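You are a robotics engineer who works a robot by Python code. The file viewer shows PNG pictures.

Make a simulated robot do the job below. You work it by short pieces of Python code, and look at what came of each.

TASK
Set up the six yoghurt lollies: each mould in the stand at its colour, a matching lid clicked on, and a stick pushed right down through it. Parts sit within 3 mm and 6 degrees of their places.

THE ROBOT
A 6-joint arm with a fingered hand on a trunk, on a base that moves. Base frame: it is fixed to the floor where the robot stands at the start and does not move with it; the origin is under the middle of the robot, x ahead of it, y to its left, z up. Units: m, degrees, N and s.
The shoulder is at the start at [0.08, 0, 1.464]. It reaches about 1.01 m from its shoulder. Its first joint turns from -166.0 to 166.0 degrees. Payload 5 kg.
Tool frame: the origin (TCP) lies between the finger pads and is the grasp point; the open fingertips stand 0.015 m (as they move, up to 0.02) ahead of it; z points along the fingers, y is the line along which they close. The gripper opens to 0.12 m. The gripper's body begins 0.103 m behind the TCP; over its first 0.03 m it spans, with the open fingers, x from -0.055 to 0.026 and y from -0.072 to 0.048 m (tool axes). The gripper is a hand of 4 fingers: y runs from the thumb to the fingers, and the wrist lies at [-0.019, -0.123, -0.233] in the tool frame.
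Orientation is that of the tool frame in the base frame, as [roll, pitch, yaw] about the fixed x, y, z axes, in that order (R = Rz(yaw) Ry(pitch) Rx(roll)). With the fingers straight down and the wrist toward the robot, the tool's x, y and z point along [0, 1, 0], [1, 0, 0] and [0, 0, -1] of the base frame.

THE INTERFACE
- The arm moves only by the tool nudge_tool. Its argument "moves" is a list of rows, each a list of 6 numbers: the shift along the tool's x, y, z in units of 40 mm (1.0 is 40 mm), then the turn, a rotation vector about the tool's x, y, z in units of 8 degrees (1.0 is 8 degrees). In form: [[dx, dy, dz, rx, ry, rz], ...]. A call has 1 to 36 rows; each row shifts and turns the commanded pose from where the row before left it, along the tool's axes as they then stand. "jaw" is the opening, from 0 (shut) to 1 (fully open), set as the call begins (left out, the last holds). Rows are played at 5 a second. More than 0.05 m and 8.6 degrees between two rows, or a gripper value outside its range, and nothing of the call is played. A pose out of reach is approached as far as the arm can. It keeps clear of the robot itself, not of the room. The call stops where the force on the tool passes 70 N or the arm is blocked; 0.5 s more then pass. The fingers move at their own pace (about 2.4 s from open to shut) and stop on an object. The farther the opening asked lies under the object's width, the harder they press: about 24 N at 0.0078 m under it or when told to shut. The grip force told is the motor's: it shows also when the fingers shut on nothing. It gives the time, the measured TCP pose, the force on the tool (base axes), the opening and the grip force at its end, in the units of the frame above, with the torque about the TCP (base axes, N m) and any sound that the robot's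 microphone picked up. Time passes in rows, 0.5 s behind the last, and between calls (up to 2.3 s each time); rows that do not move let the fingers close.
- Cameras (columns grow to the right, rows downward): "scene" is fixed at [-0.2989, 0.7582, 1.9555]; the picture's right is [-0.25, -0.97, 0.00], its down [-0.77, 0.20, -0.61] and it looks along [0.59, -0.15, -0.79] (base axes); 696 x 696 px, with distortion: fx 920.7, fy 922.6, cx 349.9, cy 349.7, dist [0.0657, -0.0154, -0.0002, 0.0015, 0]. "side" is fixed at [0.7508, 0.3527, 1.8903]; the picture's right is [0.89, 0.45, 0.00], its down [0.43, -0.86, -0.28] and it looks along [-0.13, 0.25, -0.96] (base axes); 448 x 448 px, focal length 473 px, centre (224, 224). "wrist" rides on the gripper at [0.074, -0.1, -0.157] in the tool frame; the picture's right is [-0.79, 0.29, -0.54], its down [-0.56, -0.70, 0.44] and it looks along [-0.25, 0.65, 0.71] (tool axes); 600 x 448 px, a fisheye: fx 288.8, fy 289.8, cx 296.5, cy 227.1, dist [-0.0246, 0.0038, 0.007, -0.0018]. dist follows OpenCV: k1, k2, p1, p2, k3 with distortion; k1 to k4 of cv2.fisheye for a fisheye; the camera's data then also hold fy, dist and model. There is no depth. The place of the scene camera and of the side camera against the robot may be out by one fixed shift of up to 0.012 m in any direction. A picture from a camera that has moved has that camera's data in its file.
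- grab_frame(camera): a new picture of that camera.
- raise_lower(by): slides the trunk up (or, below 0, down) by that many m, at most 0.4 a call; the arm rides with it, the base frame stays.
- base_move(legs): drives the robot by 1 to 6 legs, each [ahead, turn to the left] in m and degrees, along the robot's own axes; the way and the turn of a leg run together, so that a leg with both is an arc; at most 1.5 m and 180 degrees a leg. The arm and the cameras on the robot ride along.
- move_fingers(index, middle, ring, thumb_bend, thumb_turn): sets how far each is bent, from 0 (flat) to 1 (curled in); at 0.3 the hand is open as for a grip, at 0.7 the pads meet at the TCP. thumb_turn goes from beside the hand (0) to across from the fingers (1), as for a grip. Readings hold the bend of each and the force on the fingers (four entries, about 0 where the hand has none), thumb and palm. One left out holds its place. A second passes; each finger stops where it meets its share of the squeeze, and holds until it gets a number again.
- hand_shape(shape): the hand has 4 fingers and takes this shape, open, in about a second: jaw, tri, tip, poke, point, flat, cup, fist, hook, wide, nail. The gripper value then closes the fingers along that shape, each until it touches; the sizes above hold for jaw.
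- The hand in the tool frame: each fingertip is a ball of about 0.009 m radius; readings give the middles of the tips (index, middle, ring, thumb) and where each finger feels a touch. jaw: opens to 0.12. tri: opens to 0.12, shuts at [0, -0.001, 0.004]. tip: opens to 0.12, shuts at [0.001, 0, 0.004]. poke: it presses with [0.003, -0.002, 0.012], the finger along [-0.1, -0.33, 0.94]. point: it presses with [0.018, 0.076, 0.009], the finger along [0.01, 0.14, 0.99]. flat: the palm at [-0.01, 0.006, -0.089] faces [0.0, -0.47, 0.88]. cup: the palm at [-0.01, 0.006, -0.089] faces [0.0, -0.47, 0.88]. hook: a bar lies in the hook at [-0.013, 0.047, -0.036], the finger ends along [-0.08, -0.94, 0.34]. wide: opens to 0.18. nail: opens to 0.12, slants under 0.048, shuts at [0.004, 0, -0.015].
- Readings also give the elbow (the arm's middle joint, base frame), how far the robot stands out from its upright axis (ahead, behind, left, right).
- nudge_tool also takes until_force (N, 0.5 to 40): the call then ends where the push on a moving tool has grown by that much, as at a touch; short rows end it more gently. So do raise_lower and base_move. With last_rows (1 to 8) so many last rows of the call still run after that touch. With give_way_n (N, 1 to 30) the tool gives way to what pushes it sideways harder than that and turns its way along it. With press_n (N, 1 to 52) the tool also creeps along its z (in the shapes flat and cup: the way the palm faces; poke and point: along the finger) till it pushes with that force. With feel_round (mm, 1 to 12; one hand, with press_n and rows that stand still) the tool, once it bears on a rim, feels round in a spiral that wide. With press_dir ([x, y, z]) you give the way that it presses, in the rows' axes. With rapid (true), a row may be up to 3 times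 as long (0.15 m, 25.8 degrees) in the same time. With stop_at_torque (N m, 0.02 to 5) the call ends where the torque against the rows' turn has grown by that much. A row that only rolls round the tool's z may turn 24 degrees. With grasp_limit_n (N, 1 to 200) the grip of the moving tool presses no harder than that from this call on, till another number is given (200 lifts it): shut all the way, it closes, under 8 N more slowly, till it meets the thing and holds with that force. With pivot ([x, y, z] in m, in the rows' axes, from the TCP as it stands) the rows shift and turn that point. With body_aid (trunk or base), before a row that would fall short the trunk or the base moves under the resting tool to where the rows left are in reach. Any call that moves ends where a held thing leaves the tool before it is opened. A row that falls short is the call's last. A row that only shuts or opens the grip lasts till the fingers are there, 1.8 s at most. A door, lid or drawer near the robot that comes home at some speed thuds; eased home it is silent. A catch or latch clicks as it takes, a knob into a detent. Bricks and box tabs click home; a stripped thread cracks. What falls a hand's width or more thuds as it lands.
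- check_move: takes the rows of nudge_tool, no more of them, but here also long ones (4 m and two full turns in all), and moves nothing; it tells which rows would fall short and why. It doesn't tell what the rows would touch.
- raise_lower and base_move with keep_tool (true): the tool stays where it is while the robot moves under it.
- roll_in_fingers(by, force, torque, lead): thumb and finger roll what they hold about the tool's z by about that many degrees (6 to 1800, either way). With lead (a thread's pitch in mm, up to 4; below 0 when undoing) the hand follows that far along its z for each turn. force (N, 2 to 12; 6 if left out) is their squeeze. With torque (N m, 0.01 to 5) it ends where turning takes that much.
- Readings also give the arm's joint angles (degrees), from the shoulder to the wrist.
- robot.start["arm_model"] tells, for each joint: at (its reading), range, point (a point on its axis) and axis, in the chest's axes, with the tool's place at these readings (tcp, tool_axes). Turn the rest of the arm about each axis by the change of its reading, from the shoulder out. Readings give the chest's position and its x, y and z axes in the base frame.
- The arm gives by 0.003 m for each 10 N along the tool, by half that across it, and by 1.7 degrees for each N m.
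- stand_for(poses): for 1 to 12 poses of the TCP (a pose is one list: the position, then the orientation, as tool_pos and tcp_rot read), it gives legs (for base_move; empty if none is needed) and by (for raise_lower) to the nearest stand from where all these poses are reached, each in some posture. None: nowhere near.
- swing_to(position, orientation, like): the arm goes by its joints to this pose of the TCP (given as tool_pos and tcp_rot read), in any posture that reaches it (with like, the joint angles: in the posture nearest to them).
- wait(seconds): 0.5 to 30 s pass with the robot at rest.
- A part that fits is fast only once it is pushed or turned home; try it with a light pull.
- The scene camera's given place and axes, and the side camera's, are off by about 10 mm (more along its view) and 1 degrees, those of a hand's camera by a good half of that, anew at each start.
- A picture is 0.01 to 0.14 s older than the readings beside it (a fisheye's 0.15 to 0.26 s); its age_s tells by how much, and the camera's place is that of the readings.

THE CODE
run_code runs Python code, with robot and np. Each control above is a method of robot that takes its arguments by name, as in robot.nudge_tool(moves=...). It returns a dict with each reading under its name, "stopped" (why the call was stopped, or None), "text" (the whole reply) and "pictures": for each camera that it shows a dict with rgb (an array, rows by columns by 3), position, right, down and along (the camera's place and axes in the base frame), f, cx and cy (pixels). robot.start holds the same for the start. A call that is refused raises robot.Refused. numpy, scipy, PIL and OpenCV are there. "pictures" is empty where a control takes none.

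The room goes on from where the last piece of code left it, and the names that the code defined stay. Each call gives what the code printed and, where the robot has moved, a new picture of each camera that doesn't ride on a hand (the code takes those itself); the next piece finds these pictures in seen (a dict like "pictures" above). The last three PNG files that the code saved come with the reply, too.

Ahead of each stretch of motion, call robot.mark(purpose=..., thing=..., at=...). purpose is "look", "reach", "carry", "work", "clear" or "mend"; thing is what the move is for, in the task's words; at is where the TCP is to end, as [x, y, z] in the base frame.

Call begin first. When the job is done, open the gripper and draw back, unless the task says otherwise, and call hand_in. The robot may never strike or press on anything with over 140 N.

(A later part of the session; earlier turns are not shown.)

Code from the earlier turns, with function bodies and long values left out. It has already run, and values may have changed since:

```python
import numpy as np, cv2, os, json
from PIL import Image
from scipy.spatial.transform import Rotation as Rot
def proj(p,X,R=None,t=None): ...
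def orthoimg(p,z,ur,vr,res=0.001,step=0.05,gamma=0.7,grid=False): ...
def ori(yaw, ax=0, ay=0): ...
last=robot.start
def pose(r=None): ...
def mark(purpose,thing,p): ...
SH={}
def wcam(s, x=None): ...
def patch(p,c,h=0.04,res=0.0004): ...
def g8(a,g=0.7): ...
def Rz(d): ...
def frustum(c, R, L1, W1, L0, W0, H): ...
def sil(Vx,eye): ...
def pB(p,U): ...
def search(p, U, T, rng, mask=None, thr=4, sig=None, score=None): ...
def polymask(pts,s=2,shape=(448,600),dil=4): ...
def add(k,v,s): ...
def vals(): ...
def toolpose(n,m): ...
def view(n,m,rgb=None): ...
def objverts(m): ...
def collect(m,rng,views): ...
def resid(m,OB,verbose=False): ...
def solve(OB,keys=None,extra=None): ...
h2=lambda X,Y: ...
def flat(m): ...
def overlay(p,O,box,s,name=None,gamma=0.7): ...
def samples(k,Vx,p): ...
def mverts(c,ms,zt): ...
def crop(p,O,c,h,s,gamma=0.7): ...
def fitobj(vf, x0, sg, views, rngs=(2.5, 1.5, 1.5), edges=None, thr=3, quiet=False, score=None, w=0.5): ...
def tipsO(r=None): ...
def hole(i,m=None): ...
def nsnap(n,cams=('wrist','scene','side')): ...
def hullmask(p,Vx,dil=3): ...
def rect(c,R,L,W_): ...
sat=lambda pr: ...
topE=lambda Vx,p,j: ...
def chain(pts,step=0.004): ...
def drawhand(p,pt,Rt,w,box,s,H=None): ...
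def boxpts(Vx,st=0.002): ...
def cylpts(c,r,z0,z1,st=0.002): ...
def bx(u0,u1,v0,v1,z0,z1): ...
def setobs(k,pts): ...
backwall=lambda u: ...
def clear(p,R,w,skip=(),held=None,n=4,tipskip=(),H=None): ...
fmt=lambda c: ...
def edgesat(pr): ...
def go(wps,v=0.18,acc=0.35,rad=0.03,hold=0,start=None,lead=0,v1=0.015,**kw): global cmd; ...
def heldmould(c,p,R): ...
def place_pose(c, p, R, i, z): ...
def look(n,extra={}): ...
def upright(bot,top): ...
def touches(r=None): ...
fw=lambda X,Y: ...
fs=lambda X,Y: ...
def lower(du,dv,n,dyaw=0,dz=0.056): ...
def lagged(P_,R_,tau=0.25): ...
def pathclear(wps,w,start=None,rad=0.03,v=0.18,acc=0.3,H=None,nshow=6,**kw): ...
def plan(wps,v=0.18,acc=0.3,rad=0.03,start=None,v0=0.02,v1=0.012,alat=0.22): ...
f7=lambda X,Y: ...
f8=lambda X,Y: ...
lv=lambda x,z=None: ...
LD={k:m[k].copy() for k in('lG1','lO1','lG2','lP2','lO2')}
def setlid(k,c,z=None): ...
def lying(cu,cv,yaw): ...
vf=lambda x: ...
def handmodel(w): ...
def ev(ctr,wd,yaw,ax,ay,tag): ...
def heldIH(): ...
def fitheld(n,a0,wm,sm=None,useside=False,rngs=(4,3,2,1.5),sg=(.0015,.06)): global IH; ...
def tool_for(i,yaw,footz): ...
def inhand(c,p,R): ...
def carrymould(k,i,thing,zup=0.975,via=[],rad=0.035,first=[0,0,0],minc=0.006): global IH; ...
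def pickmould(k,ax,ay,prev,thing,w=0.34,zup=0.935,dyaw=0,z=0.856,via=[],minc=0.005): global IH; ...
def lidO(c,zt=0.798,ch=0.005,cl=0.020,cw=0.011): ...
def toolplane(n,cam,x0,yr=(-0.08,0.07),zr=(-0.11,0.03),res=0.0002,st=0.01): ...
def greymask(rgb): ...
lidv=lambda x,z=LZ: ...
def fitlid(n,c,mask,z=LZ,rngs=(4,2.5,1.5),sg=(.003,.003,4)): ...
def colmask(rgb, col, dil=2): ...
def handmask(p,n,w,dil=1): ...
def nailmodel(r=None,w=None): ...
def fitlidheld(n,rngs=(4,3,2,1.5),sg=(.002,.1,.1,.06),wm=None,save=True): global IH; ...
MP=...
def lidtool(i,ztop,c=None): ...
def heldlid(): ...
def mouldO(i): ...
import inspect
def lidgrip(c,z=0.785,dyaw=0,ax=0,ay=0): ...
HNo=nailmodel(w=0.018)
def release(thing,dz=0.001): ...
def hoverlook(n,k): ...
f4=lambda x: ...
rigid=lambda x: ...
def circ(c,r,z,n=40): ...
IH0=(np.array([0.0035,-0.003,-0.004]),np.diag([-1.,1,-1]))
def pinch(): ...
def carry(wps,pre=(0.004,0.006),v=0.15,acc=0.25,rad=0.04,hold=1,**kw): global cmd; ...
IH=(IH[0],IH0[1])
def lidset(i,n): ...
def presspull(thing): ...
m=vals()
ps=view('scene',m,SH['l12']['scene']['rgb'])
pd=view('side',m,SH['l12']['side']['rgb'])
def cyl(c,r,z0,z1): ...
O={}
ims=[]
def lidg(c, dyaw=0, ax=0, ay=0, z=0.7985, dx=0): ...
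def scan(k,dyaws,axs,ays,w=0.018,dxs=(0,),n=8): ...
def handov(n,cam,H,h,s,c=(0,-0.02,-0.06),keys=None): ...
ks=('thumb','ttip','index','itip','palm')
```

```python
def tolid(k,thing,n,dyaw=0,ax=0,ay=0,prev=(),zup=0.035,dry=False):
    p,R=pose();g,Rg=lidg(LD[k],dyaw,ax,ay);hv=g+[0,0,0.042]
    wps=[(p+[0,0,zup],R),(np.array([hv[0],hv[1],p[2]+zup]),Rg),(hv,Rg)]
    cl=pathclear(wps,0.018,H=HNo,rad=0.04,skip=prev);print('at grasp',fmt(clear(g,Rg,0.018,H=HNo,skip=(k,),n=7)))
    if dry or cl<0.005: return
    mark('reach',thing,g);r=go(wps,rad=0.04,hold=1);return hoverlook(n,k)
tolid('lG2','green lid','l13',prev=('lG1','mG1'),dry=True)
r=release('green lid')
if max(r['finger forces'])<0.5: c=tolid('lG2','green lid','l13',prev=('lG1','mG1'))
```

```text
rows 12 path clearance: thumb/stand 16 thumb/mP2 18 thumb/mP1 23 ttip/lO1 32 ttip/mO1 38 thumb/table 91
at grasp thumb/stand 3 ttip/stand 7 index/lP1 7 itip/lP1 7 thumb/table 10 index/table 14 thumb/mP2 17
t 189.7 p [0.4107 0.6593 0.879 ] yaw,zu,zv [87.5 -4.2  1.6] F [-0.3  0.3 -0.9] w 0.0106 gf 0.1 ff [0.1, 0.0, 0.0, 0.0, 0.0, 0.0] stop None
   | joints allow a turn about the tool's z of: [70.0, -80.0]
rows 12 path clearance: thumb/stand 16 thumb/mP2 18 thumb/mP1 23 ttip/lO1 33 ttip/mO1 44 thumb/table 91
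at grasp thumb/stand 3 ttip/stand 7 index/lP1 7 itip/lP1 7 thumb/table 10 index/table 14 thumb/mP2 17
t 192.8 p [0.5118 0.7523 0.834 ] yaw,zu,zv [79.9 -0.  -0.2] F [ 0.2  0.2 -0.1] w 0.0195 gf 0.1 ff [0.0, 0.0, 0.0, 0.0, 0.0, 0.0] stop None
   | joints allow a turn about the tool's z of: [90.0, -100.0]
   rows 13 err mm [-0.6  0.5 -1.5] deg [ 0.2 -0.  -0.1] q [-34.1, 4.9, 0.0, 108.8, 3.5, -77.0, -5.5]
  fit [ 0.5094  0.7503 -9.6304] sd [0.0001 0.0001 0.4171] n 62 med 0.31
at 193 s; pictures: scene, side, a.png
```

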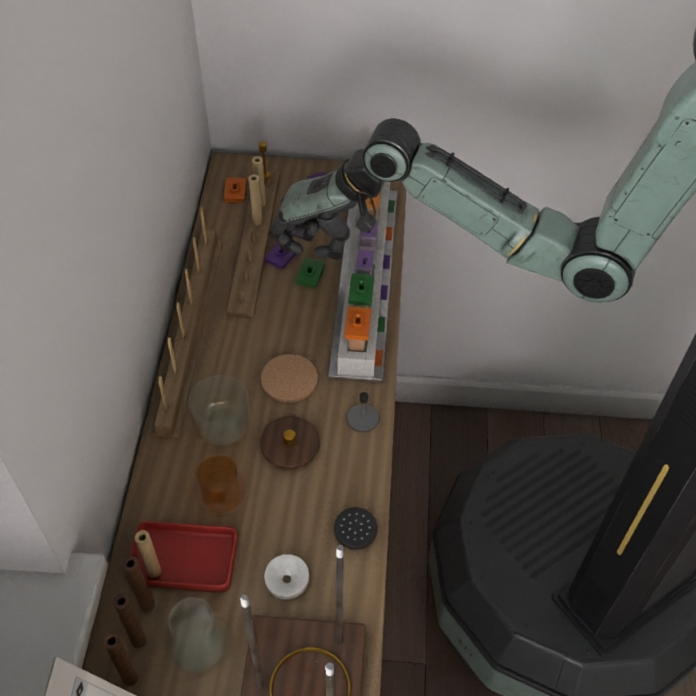

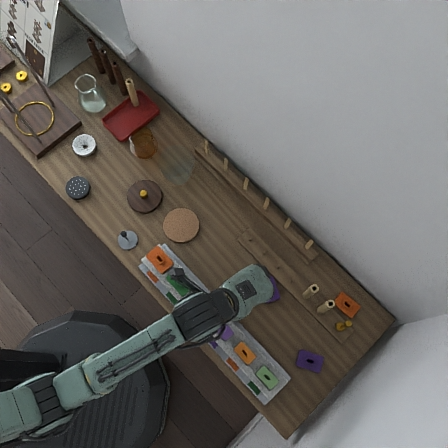

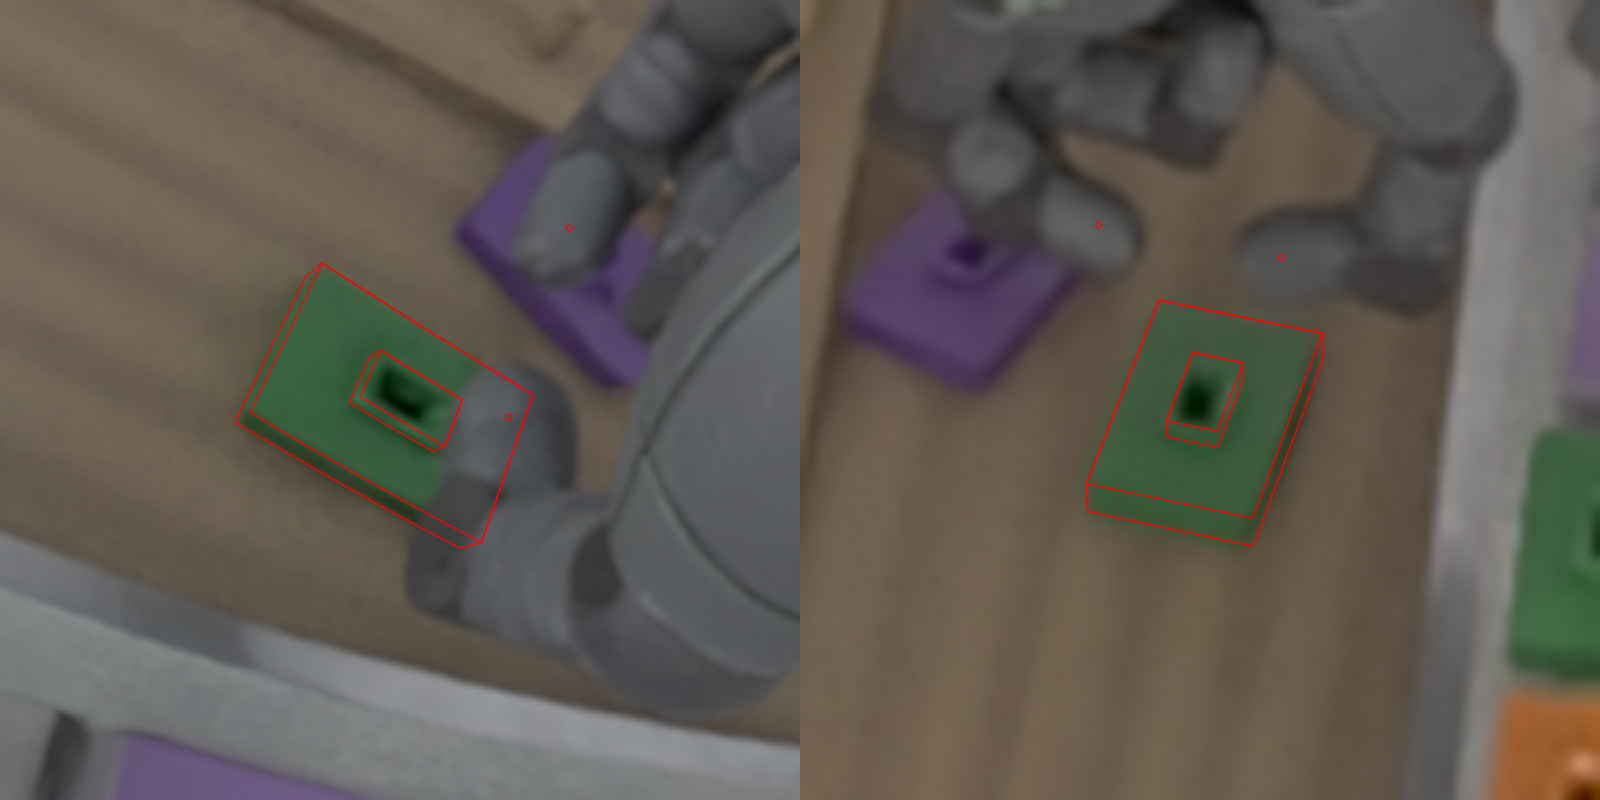

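```python
def down(k,n,dyaw=0,ax=0,ay=0,dx=0):
    global IH
    g,Rg=lidg(LD[k],dyaw,ax,ay,dx=dx)
    r=go([(g+[0,0,0.02],Rg),(g-[0,0,0.009],Rg)],v=0.022,rad=0.01,until_force=2);p,R=pose()
    print('touch offset',((p-g)*1000).round(1),r['fingertips'][0],r['fingertips'][3])
    s=nsnap(n);pw=view(n,vals());ps=view('scene',vals(),s['scene']['rgb']);c=LD[k];O=lidO(c);O.update(tipsO())
    Image.fromarray(np.hstack([crop(pw,O,[c[0],c[1],0.798],60,6),crop(ps,O,[c[0],c[1],0.798],36,10)])).save('b.png')
    Rl=Rz(c[2]+dyaw);IH=(R.T@(np.array([c[0],c[1],0.7982])-p)*[1,0,1]+[0,-0.003,0],R.T@Rl)
    return r['stopped'] is not None and abs(p[2]-g[2])<0.002
LD['lG2']=np.array([0.5092,0.7508,-9.8])
if down('lG2','l14'):
    r=pinch();nsnap('l15');fitlidheld('l15')
```

```text
t 195.7 p [0.5126 0.7526 0.7937] yaw,zu,zv [79.8 -0.1  0.3] F [-0.9 -0.2  1.7] w 0.0188 gf 0.0 ff [0.7, 0.0, 0.1, 0.0, 0.1, 0.0] stop stopped in row 12: the force on the tool changed by as much as was asked; the commanded pose now lies on the row's line, as far along as the tool got
   | touch: [[0.0092, 0.0136, -0.0049], -, -, -]
   | joints allow a turn about the tool's z of: [110.0, -120.0]
   | stopped in row 12: the force on the tool changed by as much as was asked; the commanded pose now lies on the row's line, as far along as the tool got
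   rows 12 err mm [-0.4  1.1  9.2] deg [-0.3  0.2  0.4] q [-33.7, 3.3, 0.0, 103.5, 4.1, -69.8, -6.3]
touch offset [-0.4  1.1  0.2] [0.0042, 0.0176, -0.0145] [0.0032, -0.0199, -0.0155]
t 196.4 p [0.5126 0.7526 0.7933] yaw,zu,zv [79.8 -0.1  0.3] F [ 1.1 -0.   2.2] w 0.0188 gf 0.0 ff [2.1, 0.0, 0.0, 0.0, 0.0, 0.0] stop None
   | mean force: [-0.11, 0.43, 2.05]
   | touch: [[0.0076, 0.0133, -0.0056], -, -, -]
   | joints allow a turn about the tool's z of: [110.0, -120.0]
t 198.5 p [0.5124 0.7515 0.7924] yaw,zu,zv [79.8 -0.1  0.3] F [0.4 0.  3. ] w 0.0081 gf 5.0 ff [4.9, 0.1, 0.0, 0.0, 5.1, 0.0] stop None
   | mean force: [-0.05, -0.24, 2.75]
   | touch: [[0.0013, 0.0047, -0.0081], -, -, [0.0011, -0.0098, -0.011]]
   | joints allow a turn about the tool's z of: [110.0, -130.0]
[0.005, 0.0101, -0.0151] [0.0027, -0.0166, -0.0179]
  fit [ 0.0012 -0.0009 -0.0014  0.0461 -0.0101 -0.0169] sd [0.0002 0.0003 0.0005 0.014  0.0127 0.0086] n 67 med 0.26
top centre [0.5078 0.748  0.7985] normal [-0.003  0.047  0.999] yaw -8.8 in tool [ 0.0042 -0.0039 -0.0059] [ 2.9 -0.8 -1.4]
at 199 s; pictures: scene, side, b.png, a.png
```

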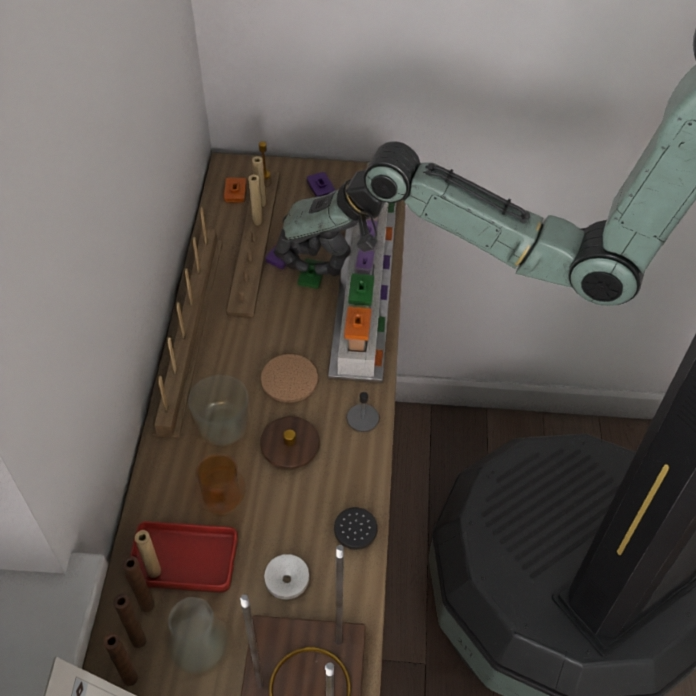

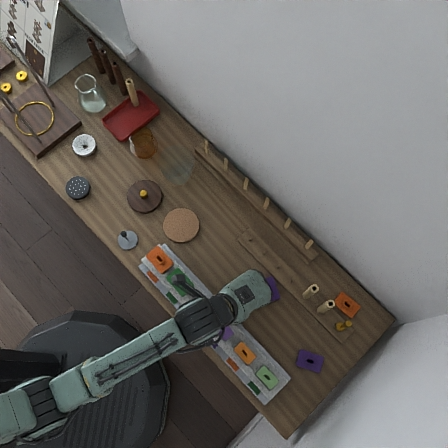

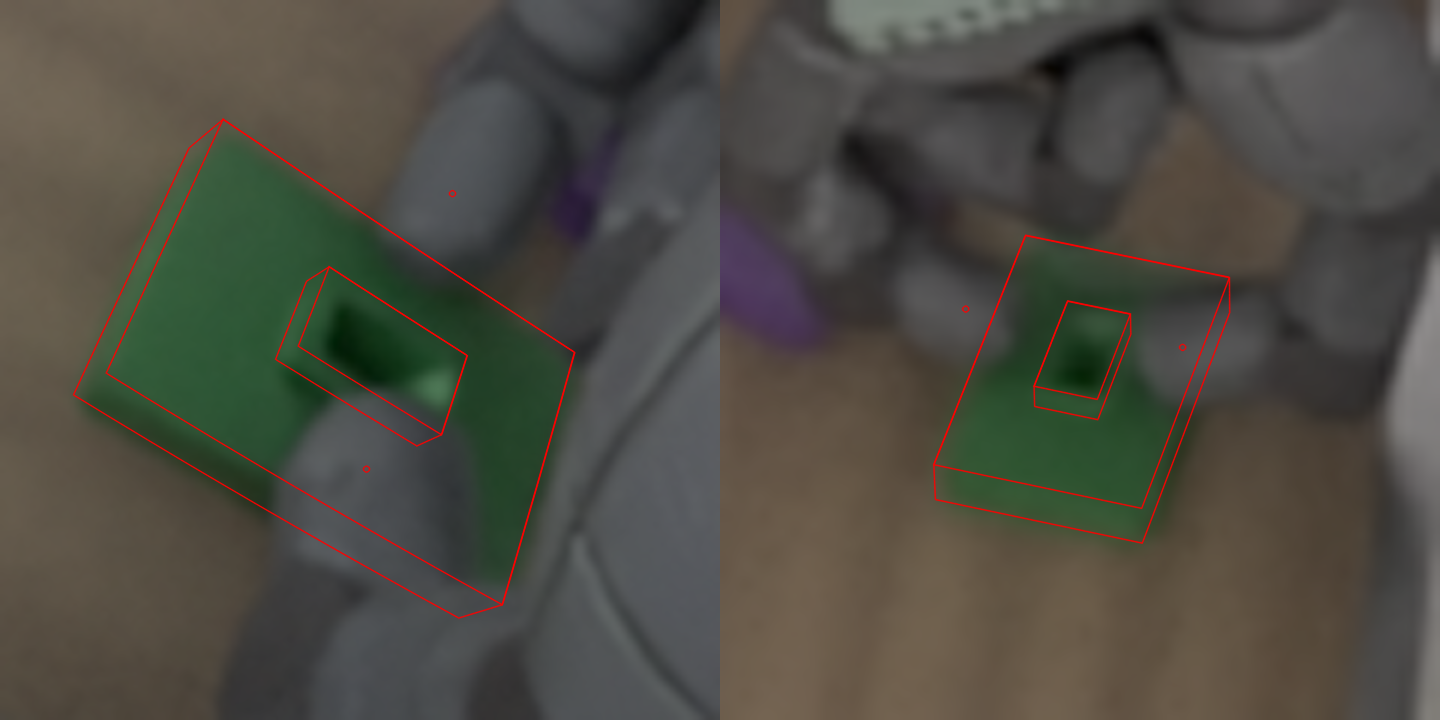

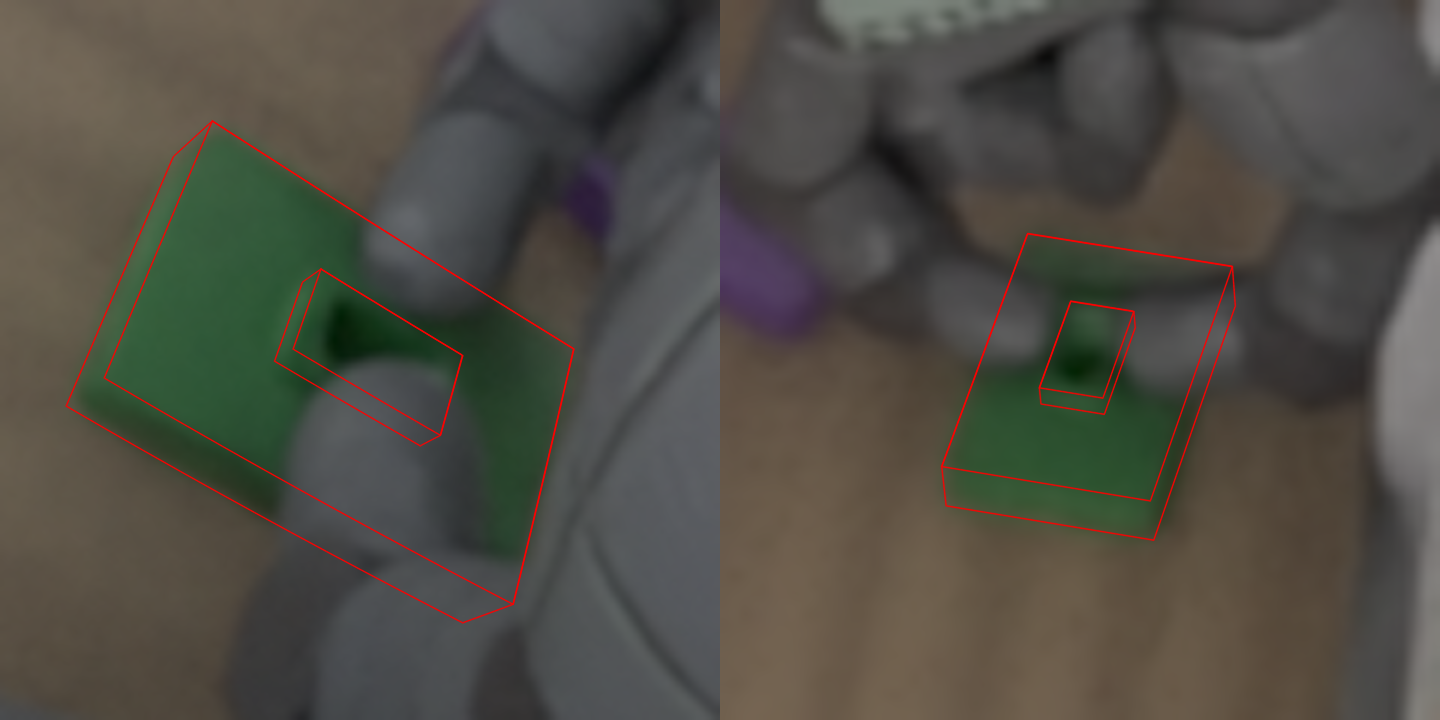

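```python
def lidcarry(k,i,thing,n,via=None,skip=(),Rin=None,dry=False,minc=0.004):
    global IH
    p,R=pose()
    pt,Rt=lidtool(i,0.899)
    wps=[(p+[0,0,0.04],R),(np.array([p[0],p[1]+0.003,0.922]),R)] if via is None else via
    wps=wps+[(np.array([pt[0],pt[1],0.924]),Rt),(pt,Rt)]
    cl=pathclear(wps,0.007,H=nailmodel(last),held=heldlid(),rad=0.04,skip=(k,)+tuple(skip),v=0.15,nshow=8)
    print('at place',fmt(clear(*lidtool(i,0.882),0.018,H=HNo,skip=(k,),n=6)))
    if dry or cl<minc: return
    mark('carry',thing,lidtool(i,0.882)[0]);r=carry(wps)
    nsnap(n);fitlidheld(n);print(r['fingertips'][0],r['fingertips'][3]);return r
IH=(np.array([0.0035,-0.003,-0.004]),Rot.from_rotvec(np.radians([0,-2,-2])).as_matrix()@IH0[1])
r=lidcarry('lG2',5,'green lid','l16',minc=0.0025)
```

```text
rows 15 path clearance: thumb/stand 4 thumb/table 9 held/mG2 11 index/lP1 11 thumb/mP2 17 held/mO2 21 thumb/mP1 22 wrist/endwall 63
at place ttip/mG2 6 itip/mG2 6 index/mG2 21 thumb/mG2 21 mid/mG2 27 ring/mG2 35
t 202.4 p [0.681  0.6606 0.8946] yaw,zu,zv [88.  -1.4 -0.2] F [ 0.1  0.3 -0.2] w 0.0077 gf 4.9 ff [3.5, 0.1, 0.1, 0.1, 3.4, 0.0] stop None
   | touch: [[0.0006, 0.0039, -0.0074], -, -, [0.0007, -0.0101, -0.0089]]
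   | joints allow a turn about the tool's z of: [110.0, -50.0]
   rows 18 err mm [ 0.1  1.3 -0.3] q [-4.0, 11.1, 0.0, 111.5, 25.7, -94.6, -35.1]
  fit [-0.0015  0.0007  0.0015 -0.0474 -0.0381  0.0358] sd [0.0002 0.0002 0.0003 0.0174 0.0126 0.0086] n 68 med 0.24
top centre [0.6798 0.6577 0.897 ] normal [-0.05  -0.041  0.998] yaw -2.2 in tool [ 0.002  -0.0023 -0.0025] [-2.6 -4.2  0.1]
[0.005, 0.0101, -0.0151] [0.003, -0.0174, -0.016]
at 202 s; pictures: scene, side, a.png
```

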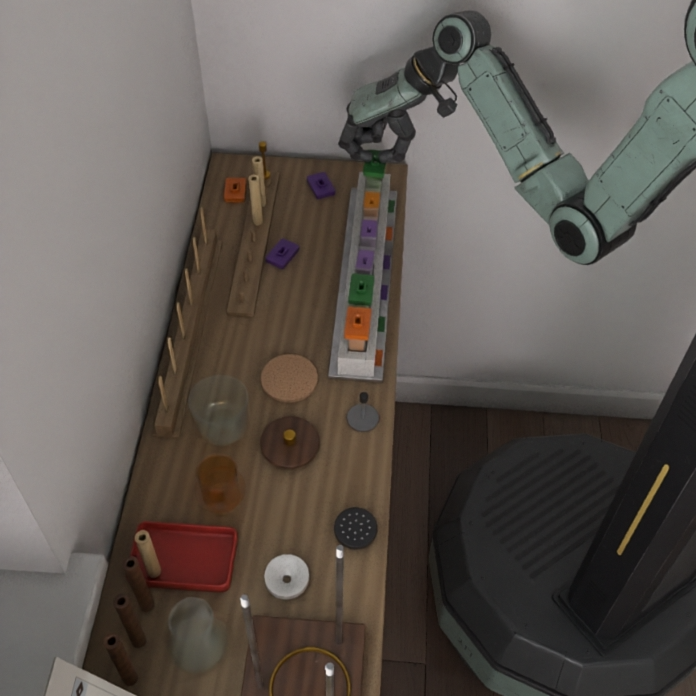

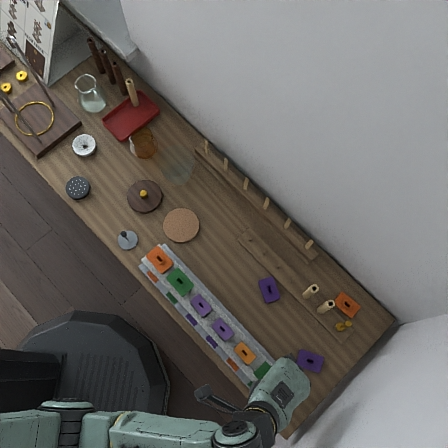

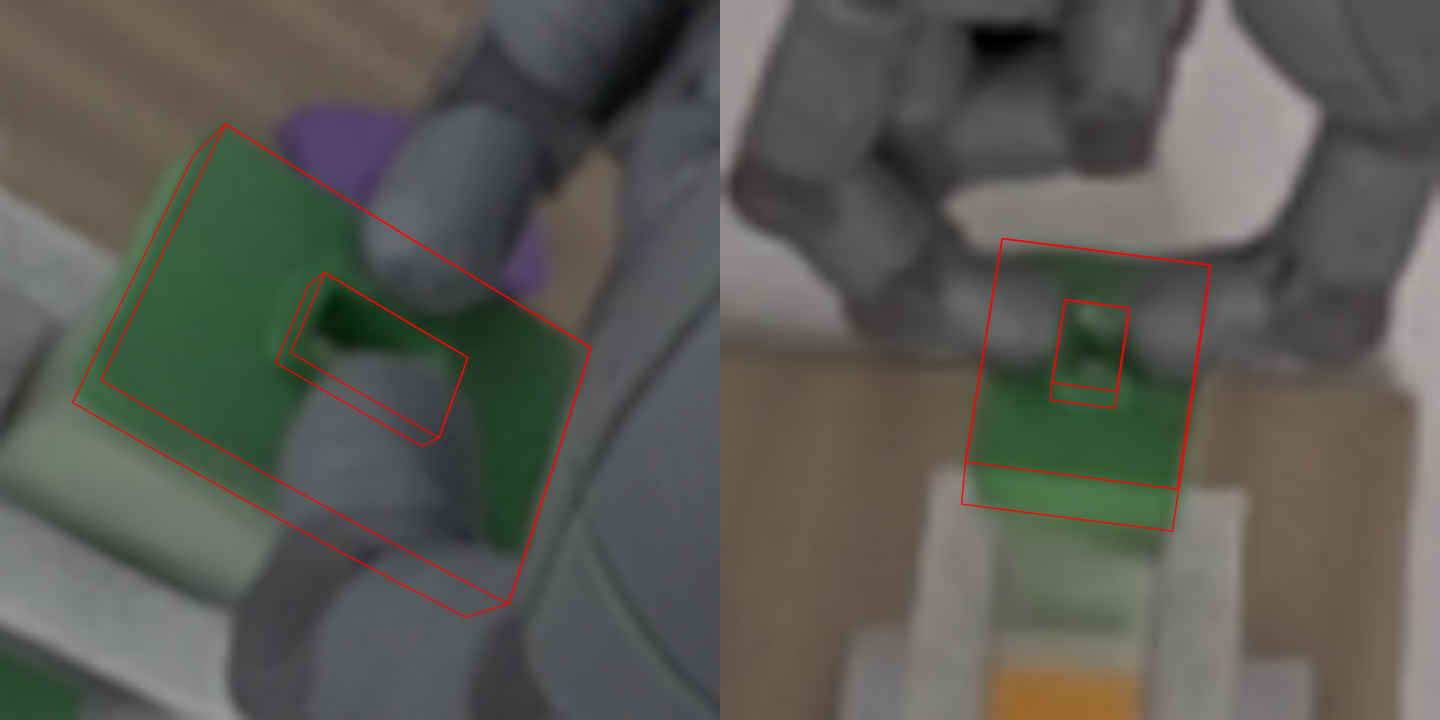

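```python
IH=(np.array([0.003,-0.0026,-0.003]),Rot.from_rotvec(np.radians([-1.5,-5,-0.8])).as_matrix()@IH0[1])
r=lidset(5,'l17')
if 'snap' in r['text']:
    r=presspull('green lid');nsnap('l18');fitlidheld('l18');setlid('lG2',MP[5],0.882)
```

```text
t 204.7 p [0.6818 0.6587 0.8812] yaw,zu,zv [89.5 -5.2 -1.6] F [-0.1 -0.7 -0.4] w 0.0079 gf 4.9 ff [3.8, 0.0, 0.0, 0.0, 4.1, 0.1] stop stopped in row 9: the force on the tool changed by as much as was asked; the commanded pose now lies on the row's line, as far along as the tool got
   | touch: [[-0.0005, 0.003, -0.008], -, -, [-0.0012, -0.0104, -0.008]]
   | joints allow a turn about the tool's z of: [110.0, -50.0]
   | stopped in row 9: the force on the tool changed by as much as was asked; the commanded pose now lies on the row's line, as far along as the tool got
   rows 9 err mm [ 1.6 -0.3  8.5] deg [ 0.18  0.21 -0.17] q [-2.8, 12.4, 0.0, 107.3, 28.3, -96.0, -36.0]
  fit [-0.0021 -0.0004  0.0014 -0.0367  0.014  -0.0774] sd [0.0002 0.0002 0.0004 0.0235 0.0133 0.0086] n 62 med 0.19
top centre [0.6808 0.655  0.8832] normal [ 0.021 -0.04   0.999] yaw 4.5 in tool [ 0.0009 -0.003  -0.0016] [-3.8 -4.2 -5.1]
at 205 s; pictures: scene, side, a.png
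```

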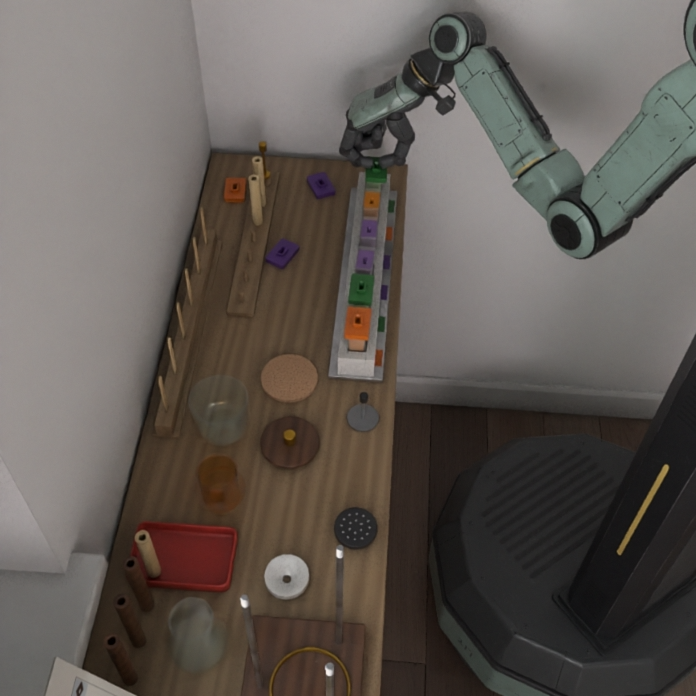

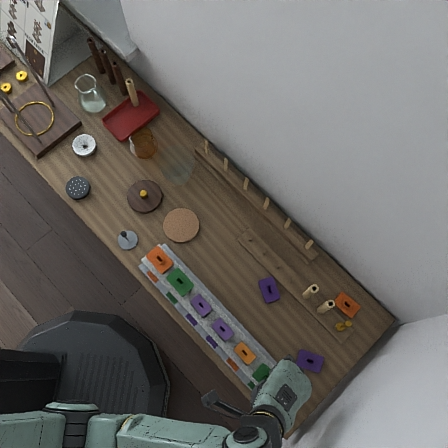

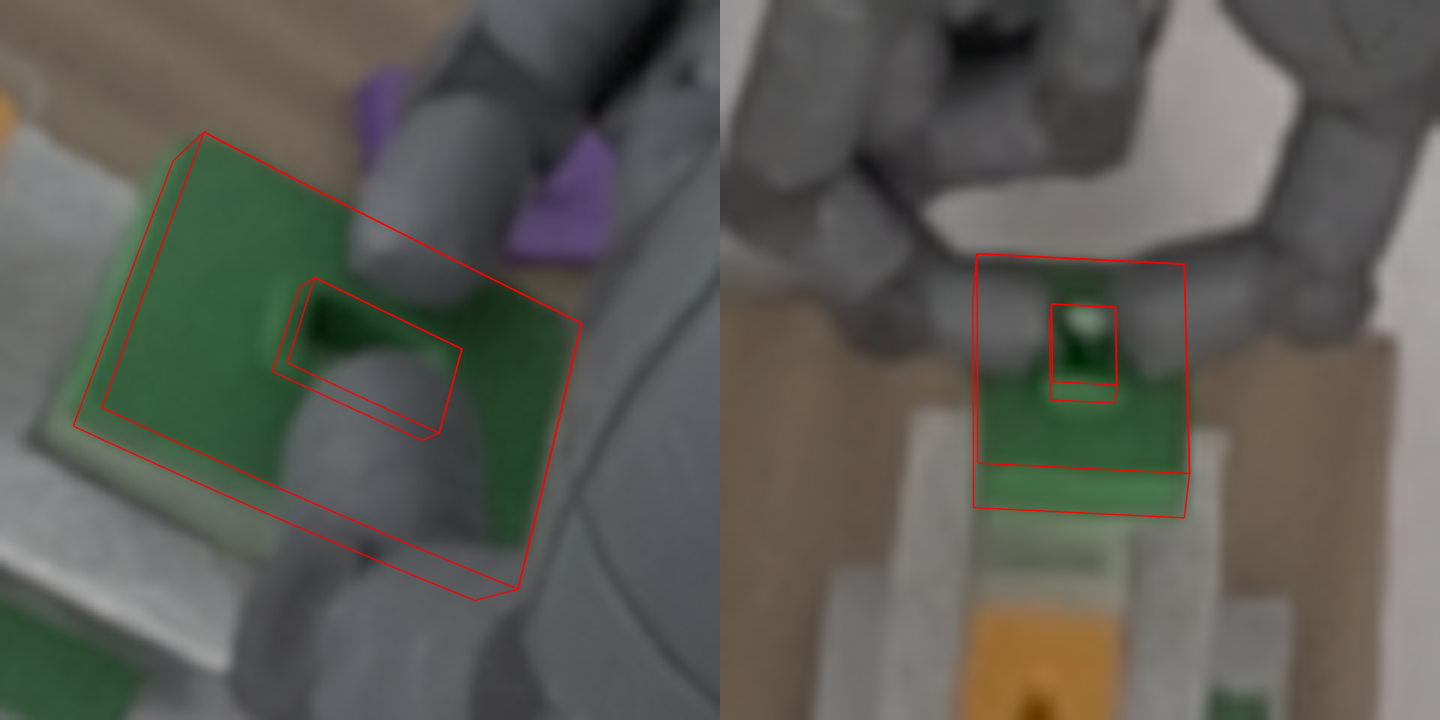

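```python
m=vals()
def big(n,O={},hw=60,hs=30,sw=7,ss=14,c=None):
    m=vals();p,R=SH[n]['pose'];c=p+R@[0.004,-0.003,-0.004] if c is None else c
    return np.hstack([crop(view(n,m),O,c,hw,sw),crop(view('scene',m,SH[n]['scene']['rgb']),O,c,hs,ss)])
Image.fromarray(np.vstack([big('l17'),big('l16')])).save('a.png')
Image.fromarray(np.vstack([big('l12'),big('l15')])).save('b.png')
```

```text
at 205 s; pictures: a.png, b.png
```

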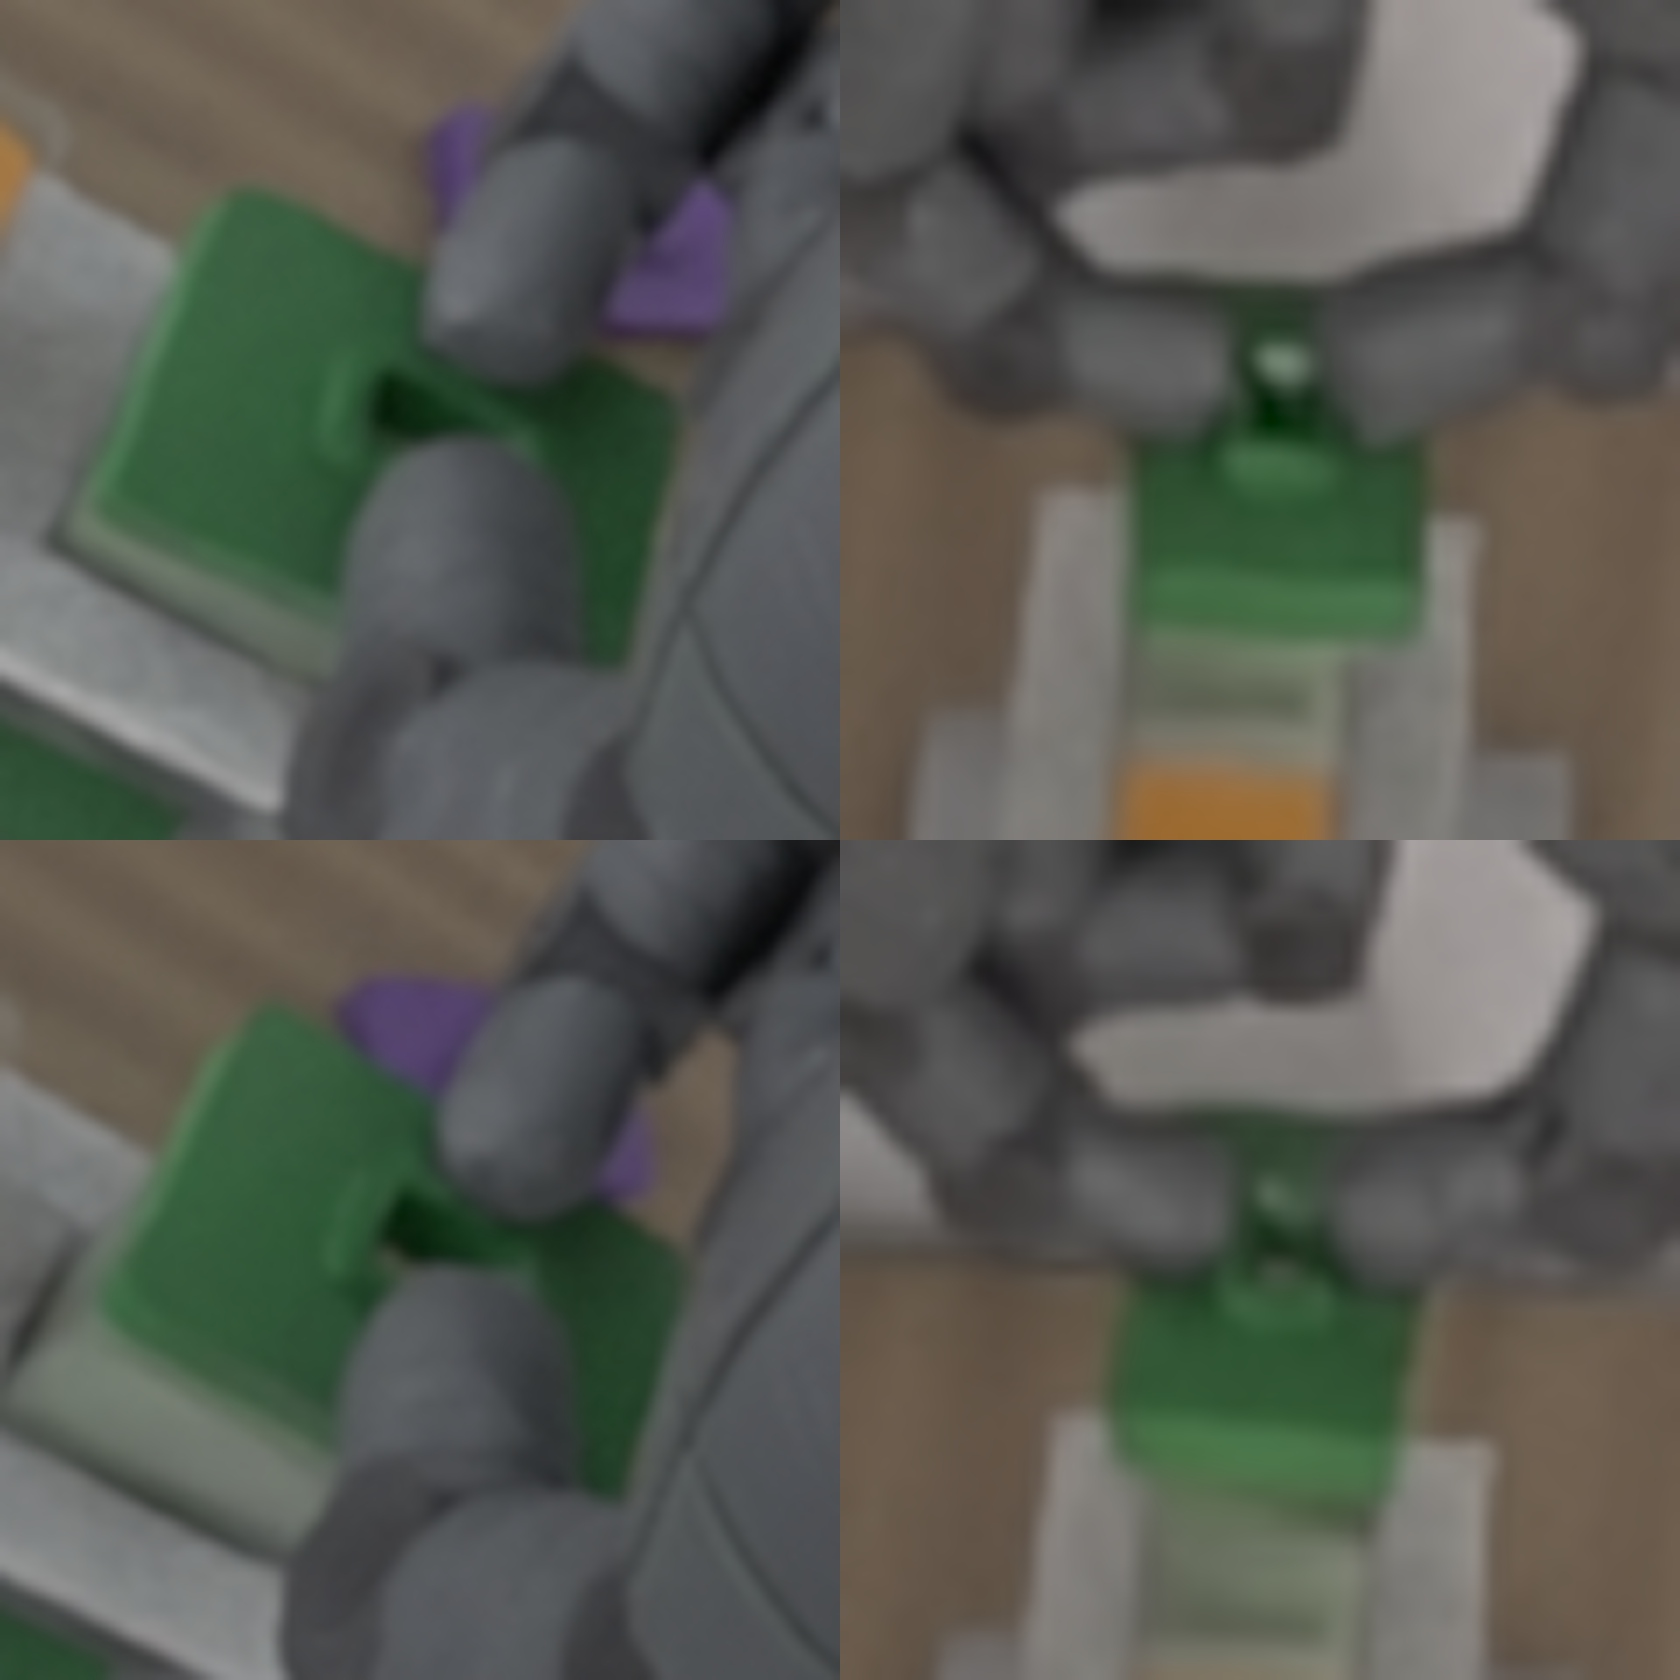

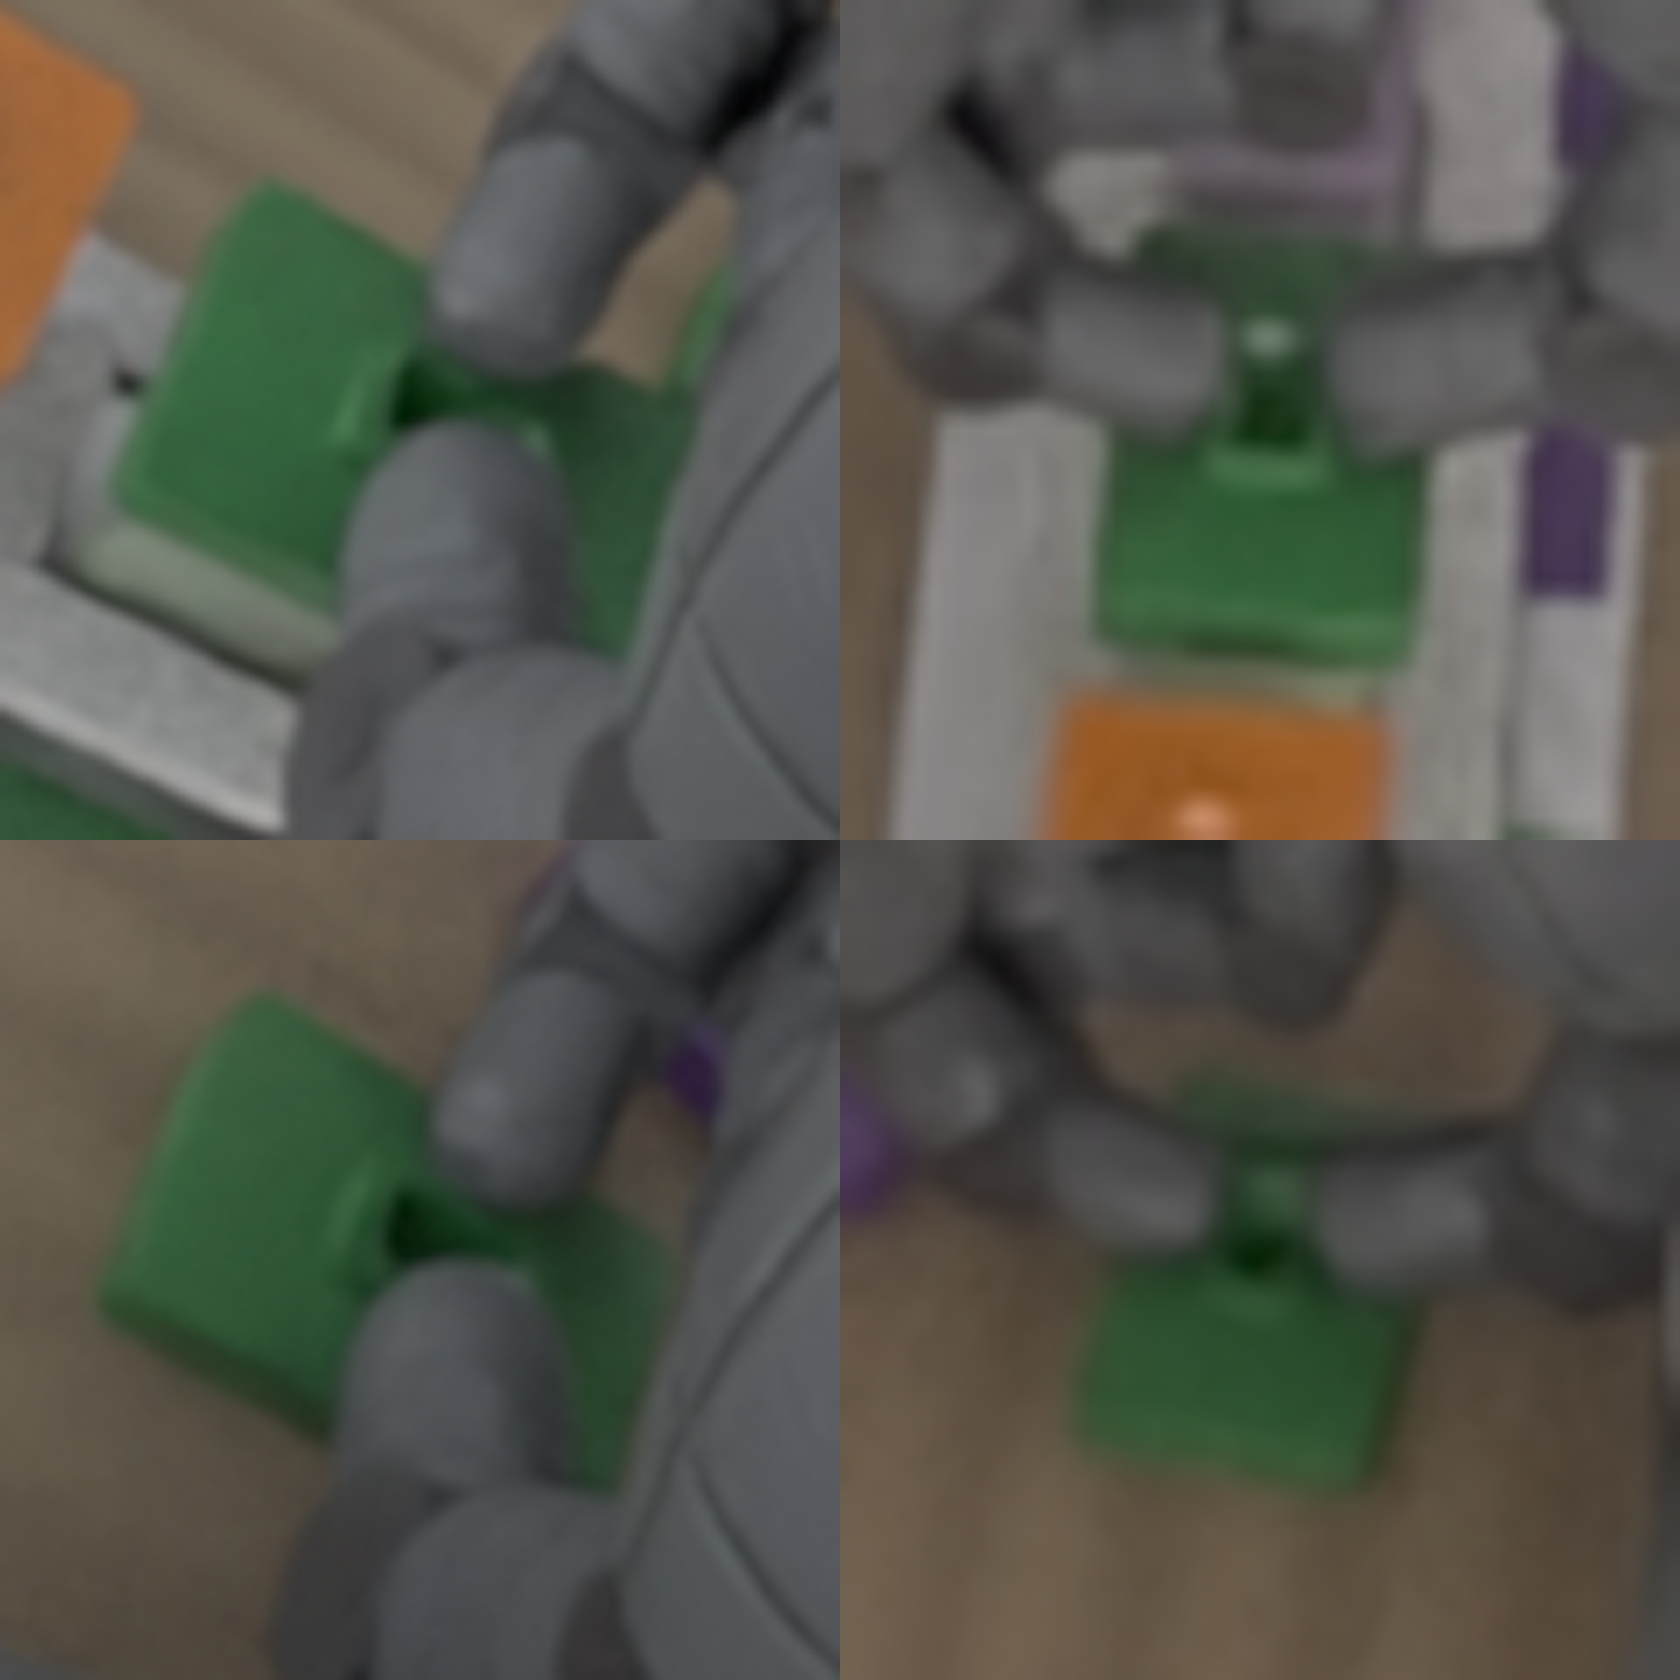

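```python
ps0=view('scene',m,SH['l13']['scene']['rgb']);pd0=view('side',m,SH['l13']['side']['rgb']);ps1=view('scene',m,SH['l17']['scene']['rgb']);pd1=view('side',m,SH['l17']['side']['rgb']);ps2=view('scene',m,SH['l16']['scene']['rgb'])
ur=(0.63,0.73);vr=(0.625,0.69)
kw=dict(res=0.0002,step=0.01,grid=True)
top=np.hstack([orthoimg(ps0,0.8745,ur,vr,**kw),orthoimg(pd0,0.8705,ur,vr,**kw),orthoimg(view('l16',m),0.8975,ur,vr,**kw)])
bot=np.hstack([orthoimg(ps1,0.8845,ur,vr,**kw),orthoimg(pd1,0.8845,ur,vr,**kw),orthoimg(view('l17',m),0.8845,ur,vr,**kw)])
b3=np.hstack([orthoimg(ps2,0.8975,ur,vr,**kw),orthoimg(view('scene',m,SH['l6']['scene']['rgb']),0.8745,ur,vr,**kw),orthoimg(view('l17',m),0.839,ur,vr,**kw)])
Image.fromarray(np.vstack([top,bot,b3])).save('a.png');print(hole(5),MP[5])
```

```text
[0.67861106 0.65764402 0.83878208] [0.6774, 0.6565, 0]
at 205 s; pictures: a.png
```

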